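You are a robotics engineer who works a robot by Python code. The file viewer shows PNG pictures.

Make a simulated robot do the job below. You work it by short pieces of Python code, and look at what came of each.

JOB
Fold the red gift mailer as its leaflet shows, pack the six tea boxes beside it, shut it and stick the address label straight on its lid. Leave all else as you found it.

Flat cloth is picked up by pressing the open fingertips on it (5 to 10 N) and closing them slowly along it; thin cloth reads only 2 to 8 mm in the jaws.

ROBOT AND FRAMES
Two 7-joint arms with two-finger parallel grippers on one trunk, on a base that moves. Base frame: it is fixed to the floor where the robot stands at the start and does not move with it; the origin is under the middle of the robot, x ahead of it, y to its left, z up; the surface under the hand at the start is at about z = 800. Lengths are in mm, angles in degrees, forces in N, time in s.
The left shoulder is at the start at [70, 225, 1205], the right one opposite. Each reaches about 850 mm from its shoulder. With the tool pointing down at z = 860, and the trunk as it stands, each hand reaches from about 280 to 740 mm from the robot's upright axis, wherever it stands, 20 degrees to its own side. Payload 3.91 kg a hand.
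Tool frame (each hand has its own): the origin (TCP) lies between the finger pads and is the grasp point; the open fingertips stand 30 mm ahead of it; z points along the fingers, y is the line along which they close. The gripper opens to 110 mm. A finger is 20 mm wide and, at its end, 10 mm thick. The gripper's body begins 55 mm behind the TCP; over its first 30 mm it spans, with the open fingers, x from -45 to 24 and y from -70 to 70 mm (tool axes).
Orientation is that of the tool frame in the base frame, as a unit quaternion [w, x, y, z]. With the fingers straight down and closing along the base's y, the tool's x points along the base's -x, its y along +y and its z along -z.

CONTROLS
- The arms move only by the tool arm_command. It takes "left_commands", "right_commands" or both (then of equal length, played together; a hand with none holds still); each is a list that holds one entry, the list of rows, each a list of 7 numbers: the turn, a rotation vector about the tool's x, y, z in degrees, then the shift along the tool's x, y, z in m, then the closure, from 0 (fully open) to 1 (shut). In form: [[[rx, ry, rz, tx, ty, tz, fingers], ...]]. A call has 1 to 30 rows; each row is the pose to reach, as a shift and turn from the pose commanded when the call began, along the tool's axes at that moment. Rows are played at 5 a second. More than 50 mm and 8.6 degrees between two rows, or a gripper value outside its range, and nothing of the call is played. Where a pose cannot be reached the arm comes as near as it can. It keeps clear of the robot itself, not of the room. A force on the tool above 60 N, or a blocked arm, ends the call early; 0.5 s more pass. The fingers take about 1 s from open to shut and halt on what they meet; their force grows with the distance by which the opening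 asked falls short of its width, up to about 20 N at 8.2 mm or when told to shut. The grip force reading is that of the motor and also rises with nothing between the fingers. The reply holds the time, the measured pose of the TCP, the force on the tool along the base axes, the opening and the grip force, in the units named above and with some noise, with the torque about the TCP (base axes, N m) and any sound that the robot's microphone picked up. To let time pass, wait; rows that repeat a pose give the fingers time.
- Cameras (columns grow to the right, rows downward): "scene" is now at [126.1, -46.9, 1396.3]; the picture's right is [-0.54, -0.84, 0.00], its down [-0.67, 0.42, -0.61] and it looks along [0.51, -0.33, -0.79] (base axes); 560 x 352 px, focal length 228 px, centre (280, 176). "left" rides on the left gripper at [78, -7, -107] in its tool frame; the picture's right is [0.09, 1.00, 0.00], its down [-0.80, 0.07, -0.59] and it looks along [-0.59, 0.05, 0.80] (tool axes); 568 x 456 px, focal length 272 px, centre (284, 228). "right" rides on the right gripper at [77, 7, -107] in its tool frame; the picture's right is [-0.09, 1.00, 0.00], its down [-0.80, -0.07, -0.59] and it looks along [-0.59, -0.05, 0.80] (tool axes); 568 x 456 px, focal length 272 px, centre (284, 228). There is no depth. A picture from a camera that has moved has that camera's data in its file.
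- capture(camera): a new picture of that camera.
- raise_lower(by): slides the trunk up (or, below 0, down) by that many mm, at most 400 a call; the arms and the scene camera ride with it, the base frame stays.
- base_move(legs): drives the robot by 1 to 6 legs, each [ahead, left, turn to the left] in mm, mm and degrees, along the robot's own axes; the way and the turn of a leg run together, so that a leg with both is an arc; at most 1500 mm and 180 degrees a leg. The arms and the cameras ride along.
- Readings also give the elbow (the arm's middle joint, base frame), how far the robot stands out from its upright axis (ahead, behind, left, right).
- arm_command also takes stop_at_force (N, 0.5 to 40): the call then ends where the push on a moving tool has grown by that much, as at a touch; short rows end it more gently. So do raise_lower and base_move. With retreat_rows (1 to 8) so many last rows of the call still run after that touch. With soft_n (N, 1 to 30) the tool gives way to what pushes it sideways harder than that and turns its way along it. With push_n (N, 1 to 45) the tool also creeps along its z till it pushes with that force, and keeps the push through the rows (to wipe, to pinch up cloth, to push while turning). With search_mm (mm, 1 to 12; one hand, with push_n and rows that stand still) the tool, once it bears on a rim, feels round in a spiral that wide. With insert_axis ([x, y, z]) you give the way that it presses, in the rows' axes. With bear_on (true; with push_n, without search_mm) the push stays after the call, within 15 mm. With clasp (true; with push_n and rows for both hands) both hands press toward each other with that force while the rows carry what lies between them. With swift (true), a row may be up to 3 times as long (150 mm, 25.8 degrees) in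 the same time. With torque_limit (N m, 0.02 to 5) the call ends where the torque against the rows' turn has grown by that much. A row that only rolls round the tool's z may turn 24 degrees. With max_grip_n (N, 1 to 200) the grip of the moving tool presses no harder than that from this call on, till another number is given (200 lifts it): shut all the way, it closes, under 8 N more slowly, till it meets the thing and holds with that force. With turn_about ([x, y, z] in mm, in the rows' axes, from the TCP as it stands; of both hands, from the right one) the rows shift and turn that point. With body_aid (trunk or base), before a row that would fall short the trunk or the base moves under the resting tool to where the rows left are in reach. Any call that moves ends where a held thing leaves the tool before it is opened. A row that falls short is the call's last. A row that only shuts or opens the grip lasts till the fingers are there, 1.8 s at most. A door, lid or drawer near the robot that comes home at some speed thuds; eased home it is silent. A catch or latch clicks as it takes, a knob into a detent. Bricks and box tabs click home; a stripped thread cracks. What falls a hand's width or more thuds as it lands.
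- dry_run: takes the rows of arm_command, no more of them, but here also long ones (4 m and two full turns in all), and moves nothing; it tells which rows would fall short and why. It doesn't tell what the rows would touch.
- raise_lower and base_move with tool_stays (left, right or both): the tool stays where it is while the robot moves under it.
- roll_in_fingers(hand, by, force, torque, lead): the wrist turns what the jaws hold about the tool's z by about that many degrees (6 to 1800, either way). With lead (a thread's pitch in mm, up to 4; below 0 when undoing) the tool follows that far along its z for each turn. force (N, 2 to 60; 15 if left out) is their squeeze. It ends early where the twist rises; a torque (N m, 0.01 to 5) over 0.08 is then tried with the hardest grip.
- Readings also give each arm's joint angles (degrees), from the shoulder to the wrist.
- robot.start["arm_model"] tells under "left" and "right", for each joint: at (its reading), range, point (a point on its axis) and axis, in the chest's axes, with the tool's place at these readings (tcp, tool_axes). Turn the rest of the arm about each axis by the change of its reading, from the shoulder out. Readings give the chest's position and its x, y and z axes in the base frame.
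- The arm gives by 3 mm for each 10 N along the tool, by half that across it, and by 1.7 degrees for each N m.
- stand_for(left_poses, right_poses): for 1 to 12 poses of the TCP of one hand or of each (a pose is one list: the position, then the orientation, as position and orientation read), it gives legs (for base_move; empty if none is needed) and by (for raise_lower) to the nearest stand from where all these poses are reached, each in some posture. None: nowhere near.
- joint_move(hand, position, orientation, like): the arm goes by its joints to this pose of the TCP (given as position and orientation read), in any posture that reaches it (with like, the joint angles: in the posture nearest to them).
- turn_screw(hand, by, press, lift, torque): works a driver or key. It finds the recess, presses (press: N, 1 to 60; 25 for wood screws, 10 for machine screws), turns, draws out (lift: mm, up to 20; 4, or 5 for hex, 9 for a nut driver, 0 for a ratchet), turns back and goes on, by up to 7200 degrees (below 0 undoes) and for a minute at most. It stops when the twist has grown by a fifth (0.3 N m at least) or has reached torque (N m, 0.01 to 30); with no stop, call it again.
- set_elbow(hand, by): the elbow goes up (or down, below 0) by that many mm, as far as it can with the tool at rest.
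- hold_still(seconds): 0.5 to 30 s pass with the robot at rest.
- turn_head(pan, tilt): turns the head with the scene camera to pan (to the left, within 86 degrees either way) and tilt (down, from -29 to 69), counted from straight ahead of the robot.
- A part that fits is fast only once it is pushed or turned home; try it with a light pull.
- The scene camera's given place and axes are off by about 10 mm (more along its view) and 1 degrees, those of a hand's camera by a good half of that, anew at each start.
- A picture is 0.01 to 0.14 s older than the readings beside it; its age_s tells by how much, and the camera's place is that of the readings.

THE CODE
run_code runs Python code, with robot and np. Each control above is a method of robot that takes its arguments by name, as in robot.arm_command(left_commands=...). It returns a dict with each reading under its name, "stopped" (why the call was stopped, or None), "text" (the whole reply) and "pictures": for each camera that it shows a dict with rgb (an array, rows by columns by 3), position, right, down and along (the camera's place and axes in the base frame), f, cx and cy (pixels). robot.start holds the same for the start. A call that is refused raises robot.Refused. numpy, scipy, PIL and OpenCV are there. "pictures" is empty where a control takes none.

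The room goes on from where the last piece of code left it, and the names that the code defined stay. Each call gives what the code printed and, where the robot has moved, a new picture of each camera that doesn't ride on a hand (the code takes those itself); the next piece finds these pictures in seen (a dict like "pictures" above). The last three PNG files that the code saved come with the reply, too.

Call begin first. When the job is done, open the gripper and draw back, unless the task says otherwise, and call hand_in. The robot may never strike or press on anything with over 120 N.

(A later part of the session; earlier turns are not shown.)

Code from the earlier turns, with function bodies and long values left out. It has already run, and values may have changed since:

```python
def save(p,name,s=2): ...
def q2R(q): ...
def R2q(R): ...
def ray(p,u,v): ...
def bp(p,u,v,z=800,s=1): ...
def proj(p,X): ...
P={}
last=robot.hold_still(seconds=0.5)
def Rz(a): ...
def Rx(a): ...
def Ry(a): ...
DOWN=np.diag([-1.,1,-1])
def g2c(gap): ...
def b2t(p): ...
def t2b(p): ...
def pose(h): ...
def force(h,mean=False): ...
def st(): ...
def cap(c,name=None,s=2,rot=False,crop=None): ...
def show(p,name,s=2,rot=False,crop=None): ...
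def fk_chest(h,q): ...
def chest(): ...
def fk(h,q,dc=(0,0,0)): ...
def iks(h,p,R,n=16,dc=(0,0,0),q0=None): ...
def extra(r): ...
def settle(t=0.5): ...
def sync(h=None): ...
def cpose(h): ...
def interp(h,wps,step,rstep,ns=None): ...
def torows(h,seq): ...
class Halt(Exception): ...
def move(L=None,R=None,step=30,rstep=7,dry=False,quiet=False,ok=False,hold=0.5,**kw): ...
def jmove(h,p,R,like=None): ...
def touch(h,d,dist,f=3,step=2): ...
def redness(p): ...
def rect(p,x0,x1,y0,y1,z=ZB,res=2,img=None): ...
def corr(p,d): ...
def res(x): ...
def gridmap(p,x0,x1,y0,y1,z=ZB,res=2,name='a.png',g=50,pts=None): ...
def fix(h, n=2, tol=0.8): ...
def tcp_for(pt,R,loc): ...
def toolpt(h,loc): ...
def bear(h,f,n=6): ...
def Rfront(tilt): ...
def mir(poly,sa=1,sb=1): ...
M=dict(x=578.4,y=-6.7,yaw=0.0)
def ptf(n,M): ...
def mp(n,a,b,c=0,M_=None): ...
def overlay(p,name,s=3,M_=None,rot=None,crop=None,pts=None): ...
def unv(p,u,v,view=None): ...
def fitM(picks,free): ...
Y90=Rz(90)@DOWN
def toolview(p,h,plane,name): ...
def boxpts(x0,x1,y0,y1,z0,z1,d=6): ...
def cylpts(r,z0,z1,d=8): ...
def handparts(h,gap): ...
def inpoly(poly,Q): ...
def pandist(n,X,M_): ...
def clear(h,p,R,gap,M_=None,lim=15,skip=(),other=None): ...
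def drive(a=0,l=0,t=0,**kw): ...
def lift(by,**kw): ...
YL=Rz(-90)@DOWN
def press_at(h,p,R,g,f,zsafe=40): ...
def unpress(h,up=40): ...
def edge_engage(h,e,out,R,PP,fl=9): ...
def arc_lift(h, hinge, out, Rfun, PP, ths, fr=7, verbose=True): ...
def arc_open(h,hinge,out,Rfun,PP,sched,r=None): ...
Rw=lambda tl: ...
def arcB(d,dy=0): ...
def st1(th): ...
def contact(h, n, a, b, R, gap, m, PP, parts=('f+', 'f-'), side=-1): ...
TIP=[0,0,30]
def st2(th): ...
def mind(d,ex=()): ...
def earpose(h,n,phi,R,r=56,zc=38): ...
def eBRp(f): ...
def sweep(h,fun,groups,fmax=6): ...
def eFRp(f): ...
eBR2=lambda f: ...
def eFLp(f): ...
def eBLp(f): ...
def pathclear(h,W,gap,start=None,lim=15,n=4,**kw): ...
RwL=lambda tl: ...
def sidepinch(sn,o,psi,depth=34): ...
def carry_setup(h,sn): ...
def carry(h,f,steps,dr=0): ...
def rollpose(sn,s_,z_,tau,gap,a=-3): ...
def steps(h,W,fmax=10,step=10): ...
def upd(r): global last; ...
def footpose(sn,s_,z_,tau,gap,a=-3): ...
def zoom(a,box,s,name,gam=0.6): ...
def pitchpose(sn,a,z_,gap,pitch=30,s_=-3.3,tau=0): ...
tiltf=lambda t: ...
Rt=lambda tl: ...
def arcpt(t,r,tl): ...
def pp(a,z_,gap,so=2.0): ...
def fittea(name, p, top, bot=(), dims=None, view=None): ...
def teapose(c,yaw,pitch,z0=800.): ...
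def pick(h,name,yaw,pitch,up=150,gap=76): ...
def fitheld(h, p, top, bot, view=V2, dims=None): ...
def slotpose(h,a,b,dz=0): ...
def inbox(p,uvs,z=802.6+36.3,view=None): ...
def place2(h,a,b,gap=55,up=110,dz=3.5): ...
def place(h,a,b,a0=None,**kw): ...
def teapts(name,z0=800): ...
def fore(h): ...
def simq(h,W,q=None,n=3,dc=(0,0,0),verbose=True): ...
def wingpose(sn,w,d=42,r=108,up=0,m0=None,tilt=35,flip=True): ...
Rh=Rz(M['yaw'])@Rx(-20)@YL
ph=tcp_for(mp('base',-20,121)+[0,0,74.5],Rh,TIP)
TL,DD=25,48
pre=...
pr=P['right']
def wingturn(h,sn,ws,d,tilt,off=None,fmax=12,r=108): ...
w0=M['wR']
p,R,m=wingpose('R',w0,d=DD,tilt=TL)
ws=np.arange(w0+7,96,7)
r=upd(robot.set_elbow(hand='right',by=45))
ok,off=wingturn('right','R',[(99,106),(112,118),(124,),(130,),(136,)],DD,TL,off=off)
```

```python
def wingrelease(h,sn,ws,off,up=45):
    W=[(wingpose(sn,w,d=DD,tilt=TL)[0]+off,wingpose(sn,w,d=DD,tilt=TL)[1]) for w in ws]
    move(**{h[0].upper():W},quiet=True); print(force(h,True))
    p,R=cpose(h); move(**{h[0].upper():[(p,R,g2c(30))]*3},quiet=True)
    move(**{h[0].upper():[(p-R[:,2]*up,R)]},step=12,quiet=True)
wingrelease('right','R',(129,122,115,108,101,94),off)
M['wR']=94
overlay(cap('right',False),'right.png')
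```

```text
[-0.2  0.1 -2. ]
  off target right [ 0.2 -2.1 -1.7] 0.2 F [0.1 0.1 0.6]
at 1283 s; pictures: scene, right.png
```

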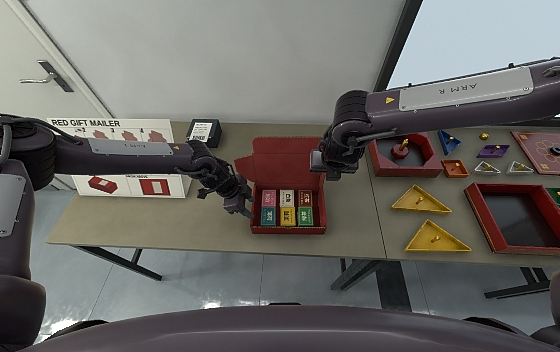

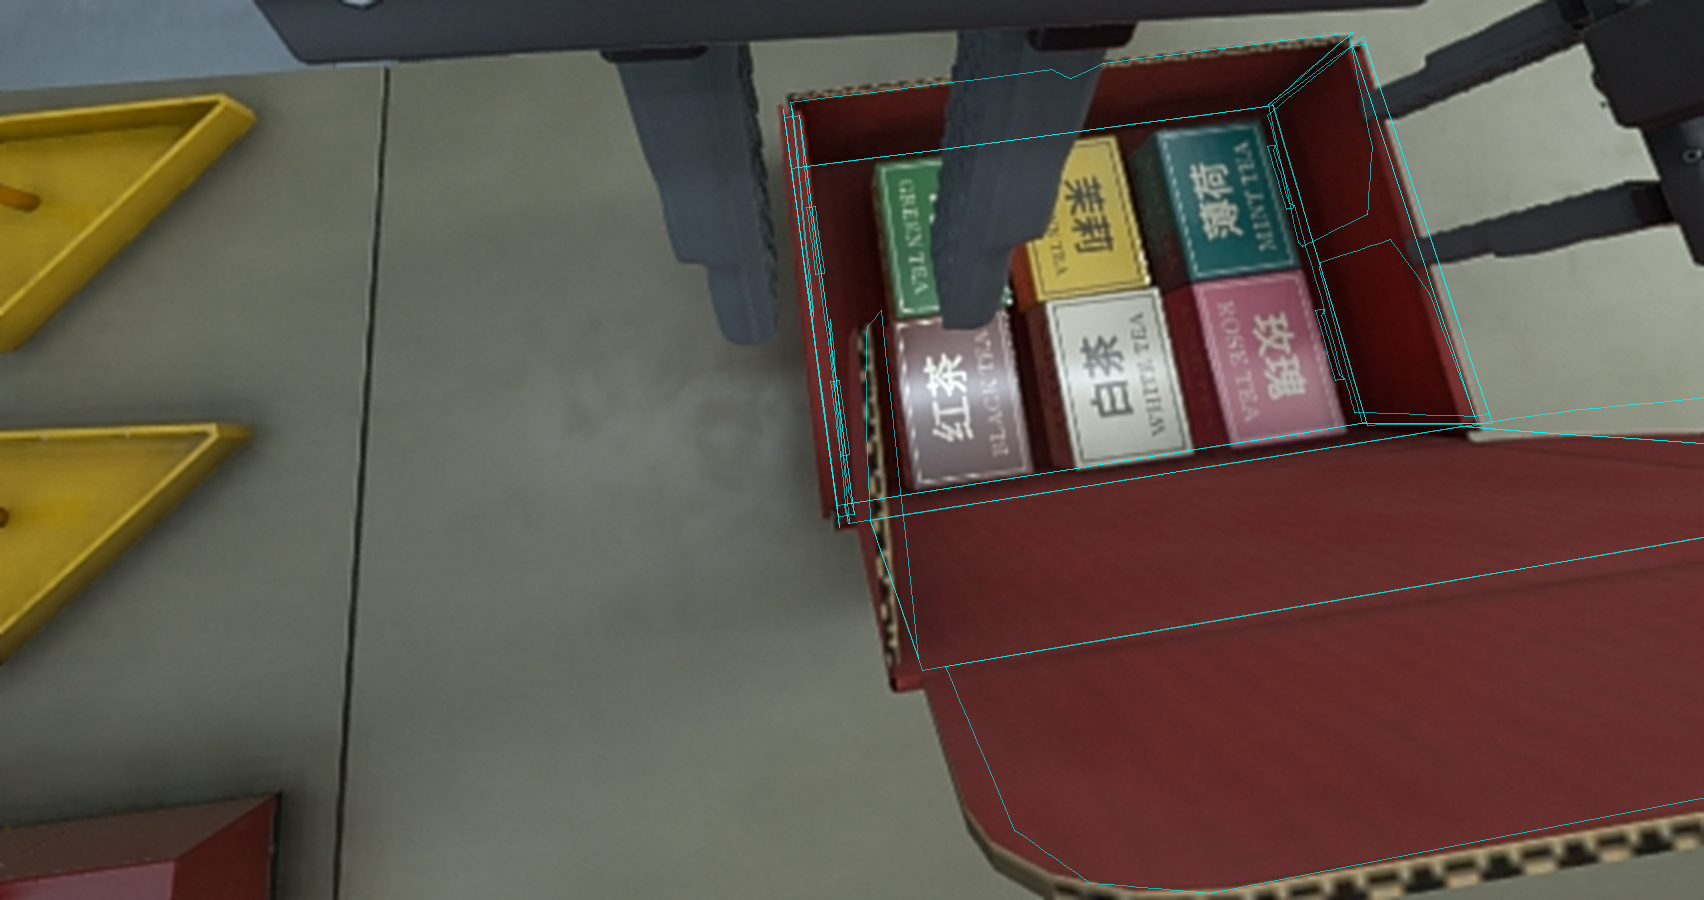

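```python
pr=P['right']
fitM([(pr,'F',-152,-120,787,97),(pr,'F',-152,120,1345,37),(pr,'oR',80,-197,824,517),(pr,'oL',80,197,1473,428),(pr,'lid',306.5,-112,897,688),(pr,'wR',279,-176,866,330)],['x','y','yaw','lid','wR'])
Rh=Rz(M['yaw'])@Rx(20)@Y90; ph=tcp_for(mp('base',-32,-120)+[0,0,74.5],Rh,TIP)
W=[(np.array([420,-210,1060.]),Rz(140)@DOWN,g2c(50)),(ph+[0,-20,100],Rh)]
print(pathclear('right',W,50,lim=25),clear('right',ph,Rh,50,lim=20))
move(R=W,quiet=True); press_at('right',ph,Rh,g2c(50),10)
unpress('left',60)
pre=[(np.array([420,170,1060.]),Rz(-110)@DOWN,g2c(40)),(np.array([460,190,1110.]),Rz(-170)@DOWN),(np.array([510,190,1095.]),Rz(115)@DOWN),wingpose('L',0,up=60,tilt=TL,d=DD)[:2]]
print(pathclear('left',pre,40,lim=25))
oth=('right',*pose('right'),50)
for w in (0,45,90,136):
    p,R,m=wingpose('L',w,d=DD,tilt=TL); print(w,p,clear('left',p,R,3,m,skip=('wL',),other=oth,lim=25))
simq('left',pre+[wingpose('L',w,d=DD,tilt=TL)[:2] for w in (0,45,90,136)])
```

```text
{'x': 450.9, 'y': -50.1, 'yaw': 2.2, 'lid': -5.1, 'wR': 94.3} res [ 1.2  0.3 -1.   1.   0.1 -1.  -2.3  0.1  0.7 -1.8  0.1  2.9]
{} {'f+:F': 16.1, 'f+:eFR': 2.9, 'f+:oR': 0.0, 'f+:sR': 0.0, 'f+:iR': 1.7, 'f-:eFR': 12.0, 'f-:eBR': 17.0, 'f-:oR': 0.0, 'f-:sR': 0.0, 'f-:iR': 1.7, 'body:wR': 16.7}
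  STOP: stopped in row 5 (right hand): the force on the tool changed by as much as was asked; the commanded pose now lies on the row's line, as far along as the tool got
touch [ 423.6 -181.   905.2] [-0.2 -0.1 -0.2]
[-2.8 -2.6 10.8] [ 422.3 -180.3  904.9]
unpress [424.7  90.  922.7] [ 0.2 -0.   0. ]
  off target left [-2.1  2.9 -0.5] 0.0 F [ 0.1 -0.3 -0.3]
{}
0 [ 537.9  126.1 1009.5] {}
45 [ 495.5  107.6 1013.6] {}
90 [ 478.5   64.4 1015.3] {}
136 [ 497.7   21.  1013.7] {'f+:lid': 19.7, 'body:tuck': 4.5}
[ 113   37 -130  104  -61   12   40] err 0.0 margin 17 j 3 elbow [ 238  354 1452]
[ 123   32 -137   96  -59   24  -24] err 0.0 margin 10 j 3 elbow [ 234  333 1493]
[ 121   21 -147   84  -48   33  -97] err 0.0 margin 0 j 3 elbow [ 261  283 1498]
[ 108   25 -143   69  -30   50 -119] err 0.0 margin 4 j 3 elbow [ 275  304 1437]
[ 100   23 -140   66  -29   45 -119] err 0.0 margin 7 j 3 elbow [ 288  292 1401]
[ 102   36 -128   94  -37    7  -76] err 0.0 margin 19 j 3 elbow [ 253  351 1405]
[  97   25 -119   97  -57  -15  -20] err 0.0 margin 27 j 5 elbow [ 288  296 1393]
[  91    0 -114   68  -80   -8   24] err 0.0 margin 4 j 5 elbow [ 316  170 1363]
at 1299 s; pictures: scene
```

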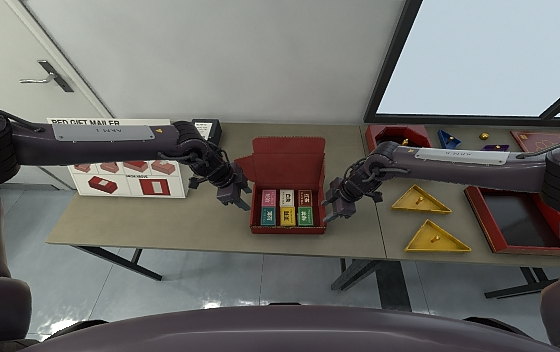

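```python
for w_ in pre: move(L=[w_],quiet=True); print(np.round(last['left_joint angles']),b2t(last['left_elbow']))
overlay(cap('left',False),'left.png')
```

```text
off target left [-1.4  3.3  1.3] 0.2 F [ 0.1  0.  -0.1]
[ 111.   40. -126.  104.  -65.   10.   38.] [ 233.3  367.9 1440.2]
  off target left [-0.4  1.7 -2.3] 0.1 F [-0.   0.4  0.4]
[ 118.   37. -128.   96.  -67.   19.  -27.] [ 233.8  347.8 1469.8]
[ 111.   30. -127.   82.  -67.   22. -108.] [ 260.8  321.3 1453.3]
  off target left [ 0.5  2.1 -0.1] 0.3 F [-0.2  0.1  0.2]
[ 101.   30. -126.   66.  -51.   43. -134.] [ 273.2  321.  1405.8]
at 1310 s; pictures: scene, left.png
```

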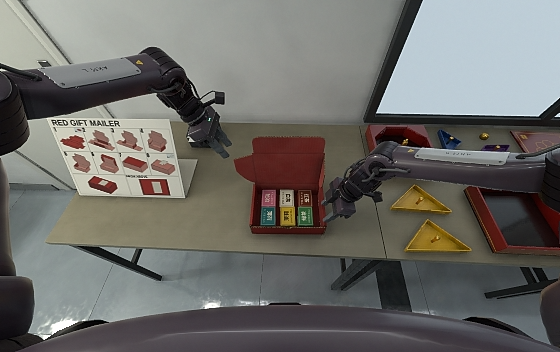

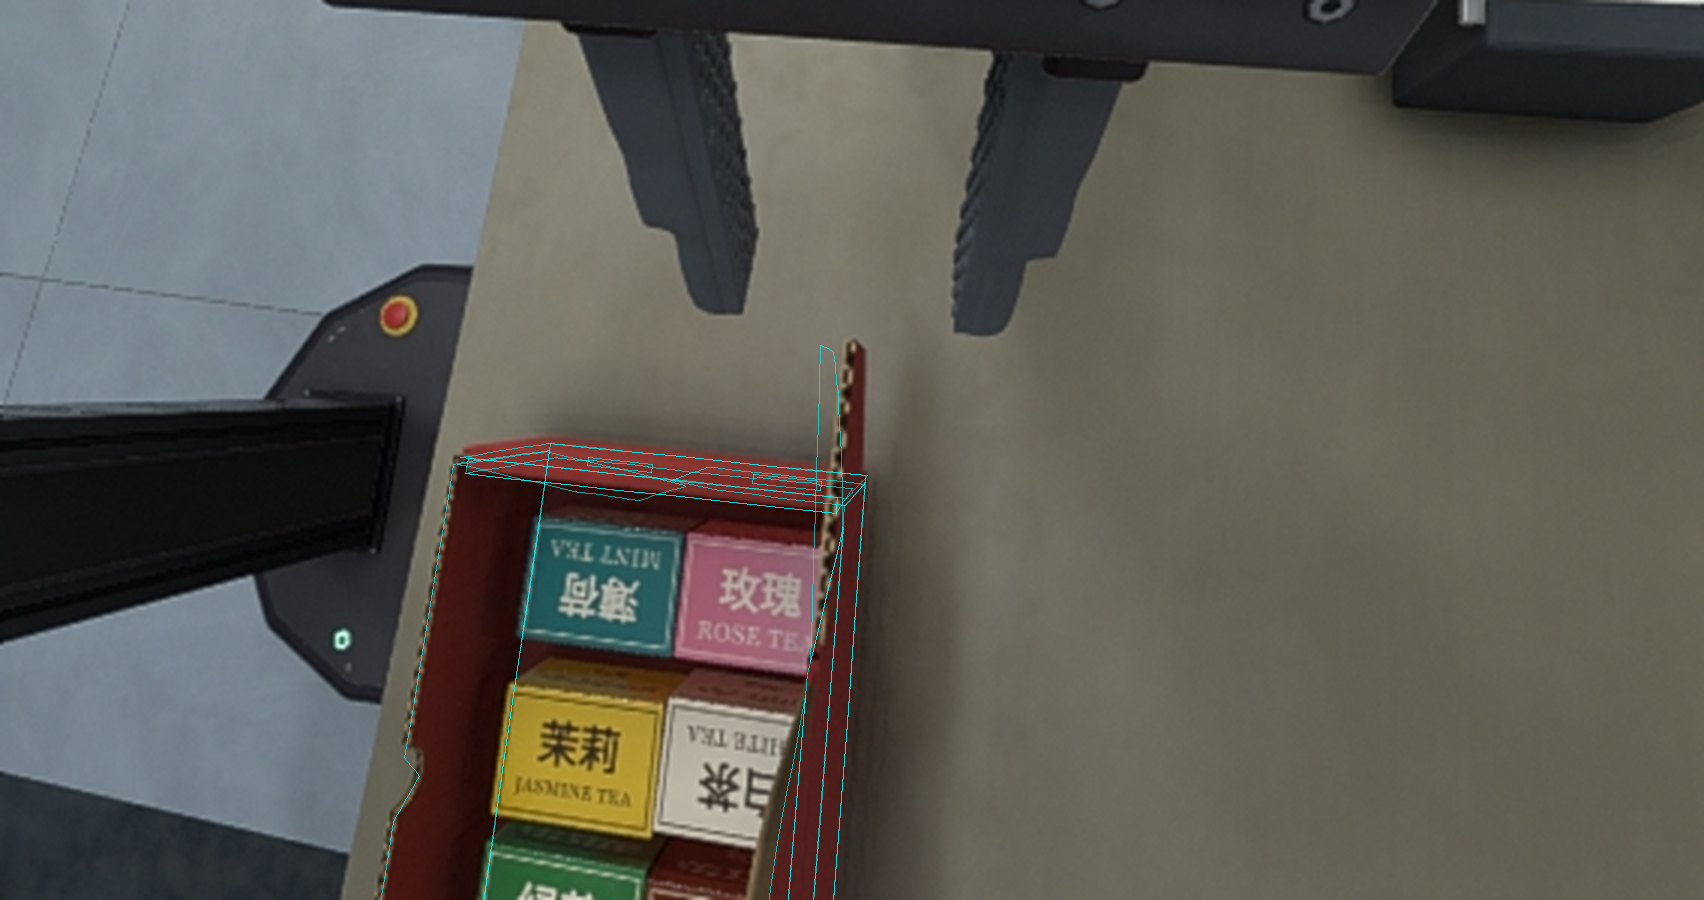

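```python
M['wL']=0; M['y']+=1.2
p,R,m=wingpose('L',0,d=DD,tilt=TL)
move(L=[(p-R[:,2]*35,R),(p,R,g2c(30))],step=8,stop_at_force=3,quiet=True); fix('left',1)
move(L=[(p,R,1.0)]*3,max_grip_n=12,quiet=True); st()
assert 1.5<last['left_finger_gap']<4
ws=np.arange(7,92,7); ok,off=wingturn('left','L',[ws[i:i+2] for i in range(0,len(ws),2)],DD,TL)
assert ok
r=upd(robot.set_elbow(hand='left',by=45)); settle()
ok,off=wingturn('left','L',[(98,105),(112,118),(124,),(130,),(136,)],DD,TL,off=off)
wingrelease('left','L',(129,122,115,108,101,94),off)
M['wL']=94
overlay(cap('left',False),'left.png')
```

```text
left [ 537.4  127.3 1007.8] z [ -7. -42. -90.] F [ 1.4  1.  -0. ] gap 2.6 gf 12.1 q [  94.   28. -124.   65.  -46.   38. -132.]
  right [ 423.1 -180.4  904.3] z [ -1.  34. -94.] F [-0.9 -2.7  9.2] gap 50.1 gf 0.0 q [  77.   44. -114.   93.  -43.    3.   47.]
14 [ 0.2  0.4 -1.9] off [0. 0. 0.] gap 2.5 T -0.04 [  94   35 -119   77  -46   25 -118] 1372
28 [ 0.3  2.1 -1.2] off [ 0.   0.1 -0.4] gap 2.5 T -0.04 [  92   40 -114   86  -46   13 -102] 1366
42 [ 1.2  1.7 -0.2] off [ 0.1  0.5 -0.6] gap 2.5 T 0.0 [  91   42 -112   93  -47    2  -87] 1361
56 [ 1.2  2.1 -0.4] off [ 0.4  0.8 -0.7] gap 2.5 T 0.01 [  90   42 -109   98  -50   -7  -70] 1358
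70 [ 0.4  0.7 -1.4] off [ 0.6  1.2 -0.7] gap 2.5 T -0.05 [  87   38 -108   99  -54  -16  -54] 1356
84 [-0.5  1.6 -1.3] off [ 0.7  1.4 -1. ] gap 2.4 T -0.03 [  86   32 -105   97  -62  -22  -35] 1350
91 [ 0.5  1.7 -0.8] off [ 0.6  1.7 -1.3] gap 2.4 T 0.02 [  85   29 -104   96  -66  -24  -26] 1350
105 [0.5 3.1 1. ] off [ 0.7  2.1 -1.5] gap 2.5 T 0.11 [  93   18 -115   92  -67  -18   -2] 1382
118 [-0.3  2.1  1.3] off [ 0.8  2.7 -1.3] gap 2.4 T 0.06 [  91   12 -112   84  -74  -16   10] 1377
124 [ 0.6  2.3 -0.1] off [ 0.7  3.1 -1. ] gap 2.5 T 0.01 [  92    7 -115   80  -75  -13   16] 1381
130 [ 0.1  2.2 -0.6] off [ 0.8  3.6 -1. ] gap 2.5 T 0.01 [  91    4 -116   74  -76  -10   21] 1378
136 [ 0.1  1.7 -0.2] off [ 0.8  4.  -1.1] gap 2.5 T -0.05 [  91    0 -117   70  -78   -8   25] 1379
  off target left [-2.7 -0.2 -0.5] 0.4 F [ 0.1 -2.4 -1.8]
[ 0.1 -2.4 -1.8]
at 1341 s; pictures: scene, left.png
```

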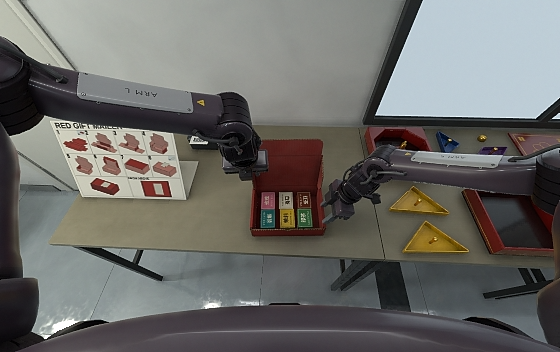

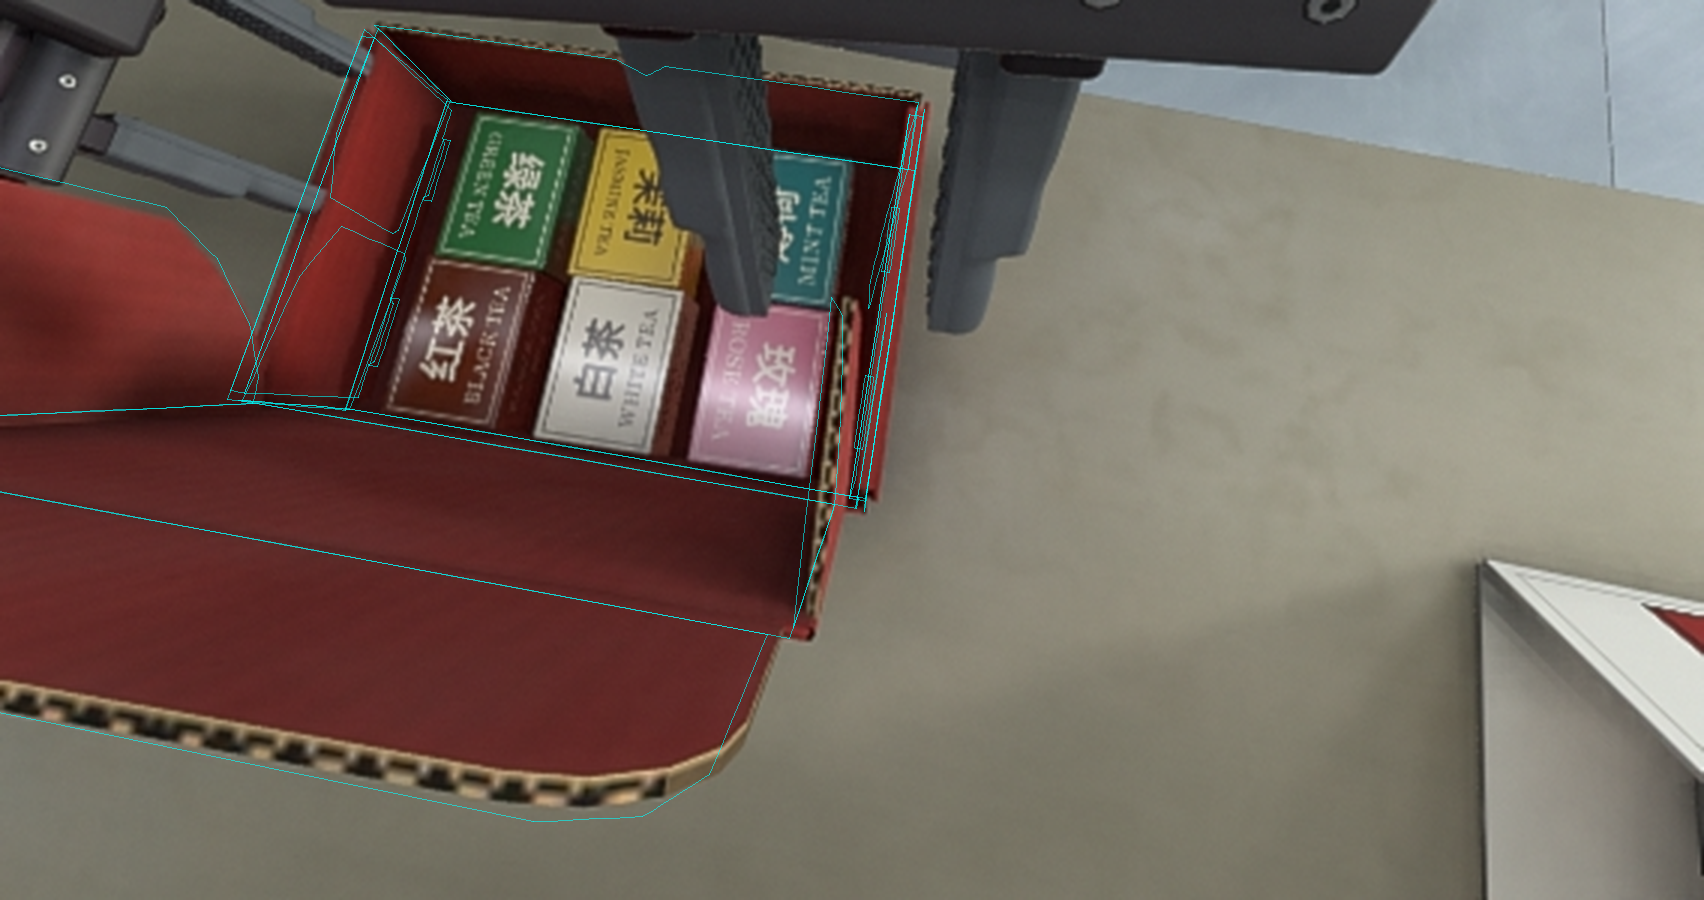

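```python
pl=P['left']
fitM([(pl,'F',-152,-120,376,25),(pl,'F',-152,120,922,96),(pl,'oL',80,197,875,495),(pl,'lid',306.5,112,810,635),(pl,'wL',279,176,849,300),(pl,'tuck',357,108,745,733),(pl,'wR',221,-176,168,211)],['x','y','yaw','lid','wL','tuck','wR'])
def tuckpose(th,b=40,d=40,beta=30,flip=False,up=0,lid=None):
    m=dict(M,tuck=th)
    if lid is not None: m['lid']=lid
    Rw,t=ptf('tuck',m); u=Rw[:,0]; o=Rw[:,1]; c,s_=np.cos(np.radians(beta)),np.sin(np.radians(beta))
    z=-(u*c+o*s_); x=(o*c-u*s_)*(-1 if flip else 1); R=np.stack([x,np.cross(z,x),z],1)
    return tcp_for(mp('tuck',306.5+d,b,-1.3,m)-z*up,R,TIP),R,m
oth=('right',*pose('right'),50)
for beta,b in ((25,40),(45,55),(60,70)):
    print('beta',beta,[clear('left',*tuckpose(th,b,40,beta)[:2],3,tuckpose(th)[2],skip=('tuck',),other=oth,lim=20) for th in (0,50,104)])
    pre=[(np.array([470,90,1130.]),Rz(-135)@DOWN),tuckpose(0,b,40,beta,up=45)[:2]]
    q=simq('left',pre[:1],verbose=False)
    simq('left',pre[1:]+[tuckpose(th,b,40,beta)[:2] for th in (0,35,70,104)],q=q)
```

```text
{'x': 448.7, 'y': -46.9, 'yaw': 3.1, 'lid': -6.4, 'wL': 92.5, 'tuck': 5.6, 'wR': 94.4} res [ 0.2  0.4  0.5  1.   0.3 -1.6  0.5 -1.2 -0.2  2.  -0.5 -0.1 -0.1  0.3]
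beta 25 [{}, {}, {}]
[  96   16 -104   55  -71   35   45] err 0.0 margin 13 j 5 elbow [ 304  252 1405]
[  92   14 -104   54  -67   32   47] err 0.0 margin 17 j 5 elbow [ 308  242 1384]
[  88   39 -103  101  -41  -14   50] err 0.0 margin 43 j 4 elbow [ 253  356 1367]
[  78   42 -124  112   25  -42    2] err 0.0 margin 23 j 3 elbow [ 233  370 1320]
[  55   25 -130   82   79  -24  -34] err 0.0 margin 5 j 5 elbow [ 229  295 1207]
beta 45 [{}, {}, {'f+:wL': 16.2, 'f-:wL': 7.8, 'body:wL': 16.6}]
[ 86  31 -95  61 -61  41  41] err 0.0 margin 23 j 5 elbow [ 275  323 1360]
[ 82  28 -94  60 -57  38  43] err 0.0 margin 27 j 5 elbow [ 281  308 1342]
[ 73  49 -91  97 -29   6  31] err 0.0 margin 47 j 4 elbow [ 205  397 1317]
[ 58  55 -98 106  12  -5  -6] err 0.0 margin 38 j 4 elbow [ 161  413 1276]
[  43   43 -101   86   48   13  -35] err 0.0 margin 36 j 5 elbow [ 161  368 1205]
beta 60 [{}, {}, {'f+:wL': 12.8, 'f-:wL': 0.0}]
[ 77  36 -89  58 -55  51  36] err 0.0 margin 29 j 5 elbow [ 254  347 1324]
[ 74  33 -87  58 -51  47  38] err 0.0 margin 33 j 5 elbow [ 260  331 1307]
[ 62  51 -82  88 -26  26  22] err 0.0 margin 56 j 4 elbow [ 187  400 1285]
[ 50  55 -85  95   3  21  -9] err 0.0 margin 49 j 4 elbow [ 148  413 1259]
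[ 40  46 -88  82  28  34 -36] err 0.0 margin 56 j 5 elbow [ 146  382 1209]
at 1341 s; pictures: none, as the robot has not moved
```

```python
BT=dict(b=45,d=40,beta=40)
print([clear('left',*tuckpose(th,**BT)[:2],3,tuckpose(th)[2],skip=('tuck',),other=oth,lim=20) for th in (5,50,104)])
pre=[(np.array([440,90,1110.]),Rz(-170)@Ry(10)@DOWN,g2c(40)),(np.array([460,110,1160.]),Rz(-110)@DOWN),tuckpose(5,up=65,**BT)[:2]]
print(pathclear('left',pre,40,lim=25))
for w_ in pre: move(L=[w_],quiet=True); print(np.round(last['left_joint angles']),b2t(last['left_elbow']))
overlay(cap('left',False),'left.png')
```

```text
[{}, {}, {'body:wL': 11.6}]
{}
  off target left [-2.7 -0.7 -1.9] 0.4 F [-0.3  0.  -0.2]
[ 112.   30. -119.  107.  -67.    3.   -8.] [ 261.5  320.3 1471.5]
  off target left [-3.1  0.5 -0.9] 0.4 F [-0.2  0.2 -0.4]
[ 116.   29. -117.   96.  -74.   20.   41.] [ 256.2  315.4 1493.1]
  off target left [-2.1 -0.1 -0.2] 0.3 F [-0.  -0.2  0. ]
[  94.   36. -102.   75.  -53.   36.   50.] [ 260.1  343.  1395.9]
at 1347 s; pictures: scene, left.png
```

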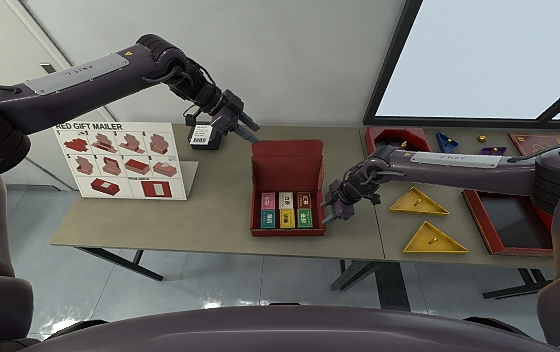

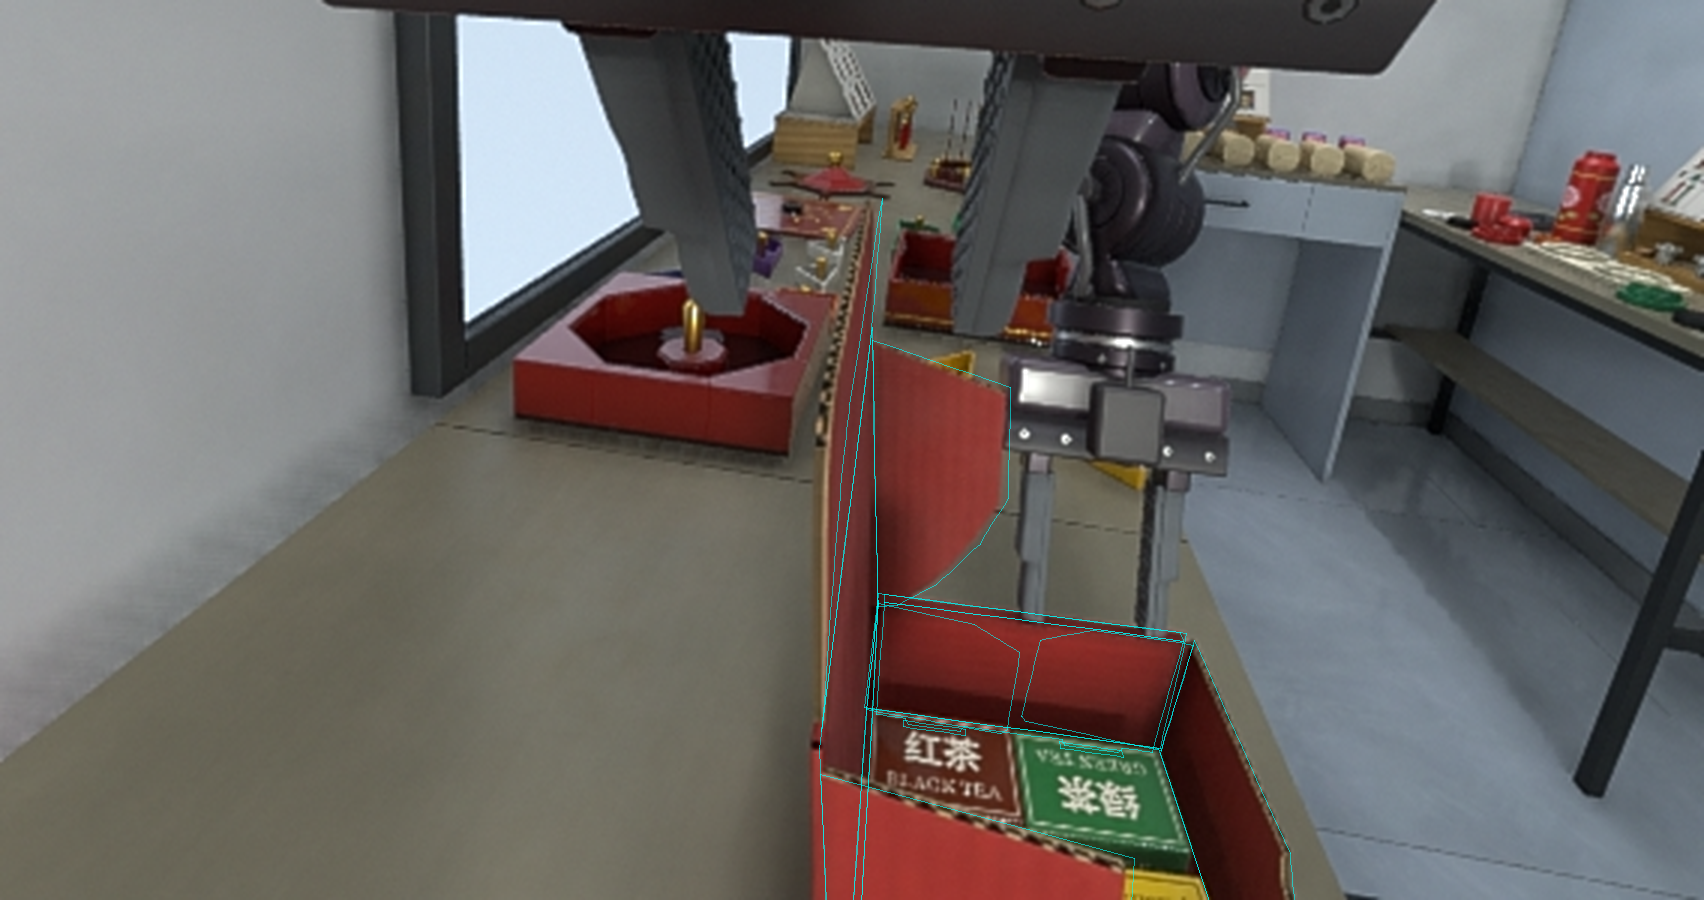

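```python
M['tuck']=0.5
p,R,m=tuckpose(0.5,**BT)
move(L=[(p-R[:,2]*40,R),(p,R,g2c(30))],step=8,stop_at_force=3,quiet=True); fix('left',1)
move(L=[(p,R,1.0)]*3,max_grip_n=20,quiet=True); st()
assert 1.0<last['left_finger_gap']<4
off=np.zeros(3); ths=list(np.arange(7,99,7))+[103]
for grp in [ths[i:i+2] for i in range(0,len(ths),2)]:
    move(L=[(tuckpose(t,**BT)[0]+off,tuckpose(t,**BT)[1]) for t in grp],quiet=True,hold=0); settle(); F=force('left',True)
    print(grp[-1],F,off,last['left_finger_gap'],np.round(last['left_joint angles']).astype(int),round(b2t(last['left_elbow'])[2]))
    if np.linalg.norm(F)>12: raise Halt('force')
    off=off+np.clip(F*[0.05,0.2,0.2],-1.5,1.5)
overlay(cap('left',False),'left.png',M_=dict(M,tuck=103))
```

```text
left [ 551.    22.2 1091.7] z [ -5. -64. -77.] F [ 0.3 -0.5 -0.3] gap 2.2 gf 20.3 q [  90.   26. -106.   66.  -49.   38.   53.]
  right [ 424.4 -179.3  903.5] z [ -2.  35. -94.] F [-1.  -1.1 10.5] gap 50.4 gf 0.0 q [  76.   43. -114.   90.  -42.    3.   46.]
14 [-1.3 -0.5  1.9] [0. 0. 0.] 2.2 [  88   36 -102   82  -42   22   51] 1368
28 [-1.6 -0.4  0.8] [-0.1 -0.1  0.4] 2.6 [  86   43 -104   95  -32    8   45] 1362
42 [-1.6 -2.2  0.4] [-0.1 -0.2  0.5] 2.6 [  82   49 -105  104  -20   -5   34] 1347
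56 [-1.5 -0.3  0.4] [-0.2 -0.6  0.6] 2.6 [  76   52 -108  109   -2  -14   17] 1326
70 [-1.3 -0.1  0. ] [-0.3 -0.7  0.7] 2.6 [  69   51 -113  108   18  -16   -2] 1304
84 [-1.   0.9  0.3] [-0.4 -0.7  0.7] 2.3 [  63   47 -117  103   39  -13  -18] 1270
98 [-1.5 -1.  -0.4] [-0.4 -0.5  0.8] 2.4 [  55   41 -118   93   54   -4  -29] 1235
103 [-1.2 -0.2 -0. ] [-0.5 -0.7  0.7] 2.5 [  52   38 -117   88   60    0  -31] 1220
at 1364 s; pictures: scene, left.png
```

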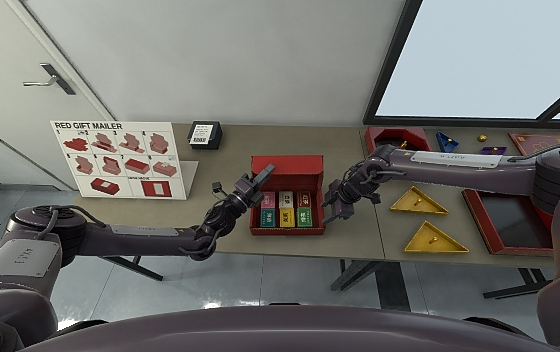

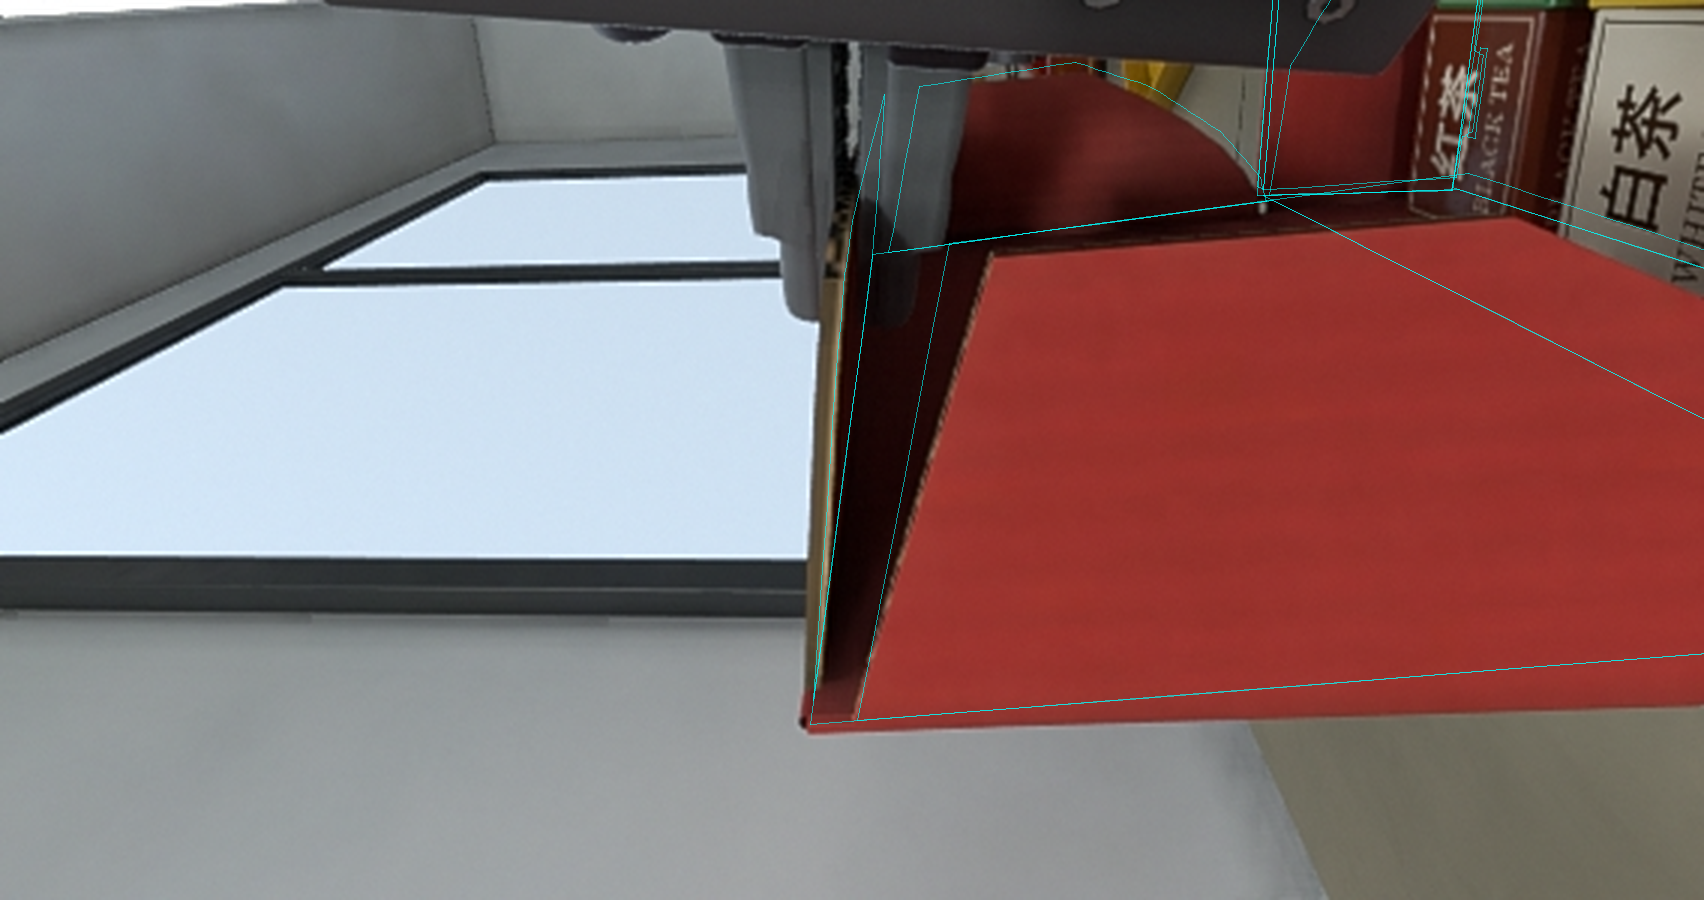

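```python
move(L=[(tuckpose(t,**BT)[0]+off,tuckpose(t,**BT)[1]) for t in (96,89,82,75,68,61)],quiet=True); print(force('left',True))
p,R=cpose('left'); move(L=[(p,R,g2c(36))]*3,quiet=True)
move(L=[(p-R[:,2]*70,R)],step=15,quiet=True)
M['tuck']=59
overlay(cap('left',False),'left.png',s=2,crop=(0,0,568,330))
```

```text
[-0.2 -0.5  0.3]
at 1372 s; pictures: scene, left.png
```

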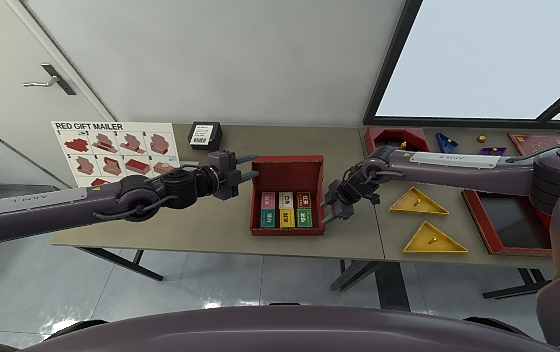

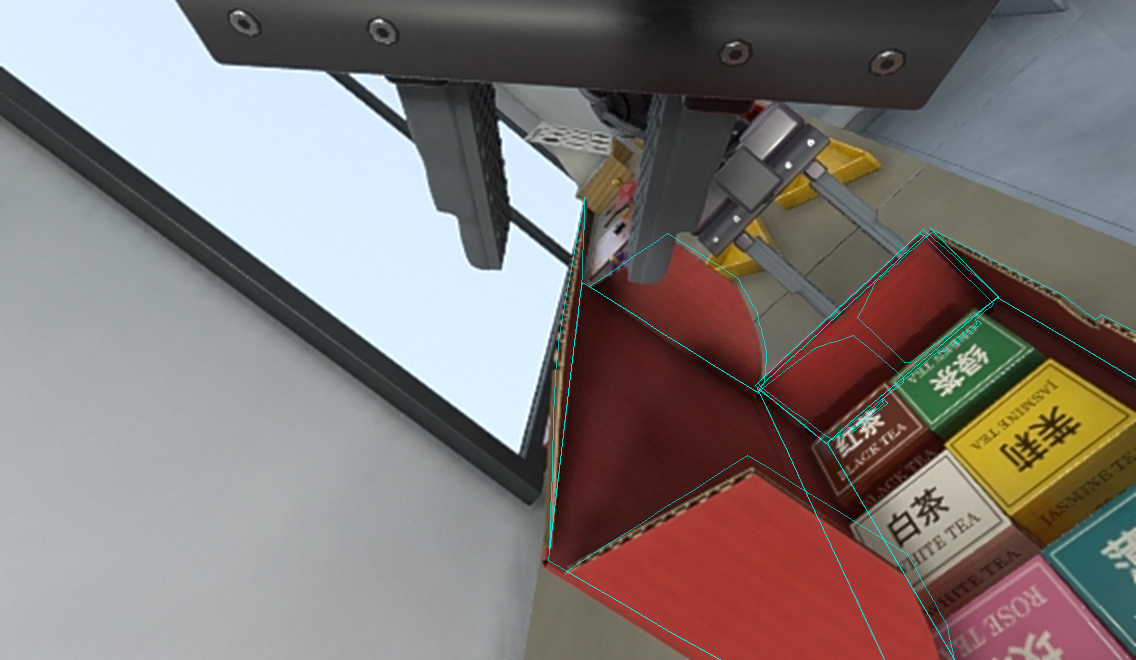

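```python
unpress('right',70)
WL=[(np.array([440,130,1110.]),Rz(-90)@Ry(-25)@DOWN,g2c(80)),(np.array([470,150,1080.]),Rz(-87)@Ry(-25)@DOWN,0.0)]
WR=[(np.array([440,-250,1050.]),Rz(93)@Ry(-25)@DOWN,0.0),(np.array([480,-240,1080.]),Rz(93)@Ry(-25)@DOWN,0.0)]
print(pathclear('left',WL,110,lim=20),pathclear('right',WR,110,lim=20))
move(L=WL,R=WR,quiet=True); st()
overlay(cap('left',False),'left.png'); overlay(cap('right',False),'right.png')
```

```text
unpress [ 422.1 -188.3  922.8] [0.2 0.  0.1]
  off target right [ 2.   3.  -0.9] 0.2 F [ 0.1  0.2 -0.7]
{} {'f-:wR': 18.9}
  off target right [ 2.9  2.  -2.1] 0.1 F [ 0.3 -0.4 -0.2]
  left [ 469.2  149.4 1080.1] z [  2. -42. -91.] F [0.5 0.3 0.2] gap 110.2 gf 0.1 q [  95.   50. -108.   93.  -58.   20.   46.]
  right [ 482.9 -238.  1077.9] z [ -2.  42. -91.] F [ 0.3 -0.4 -0.2] gap 109.8 gf 0.1 q [  95.   54. -107.   94.  -60.   21.   43.]
at 1378 s; pictures: scene, left.png, right.png
```

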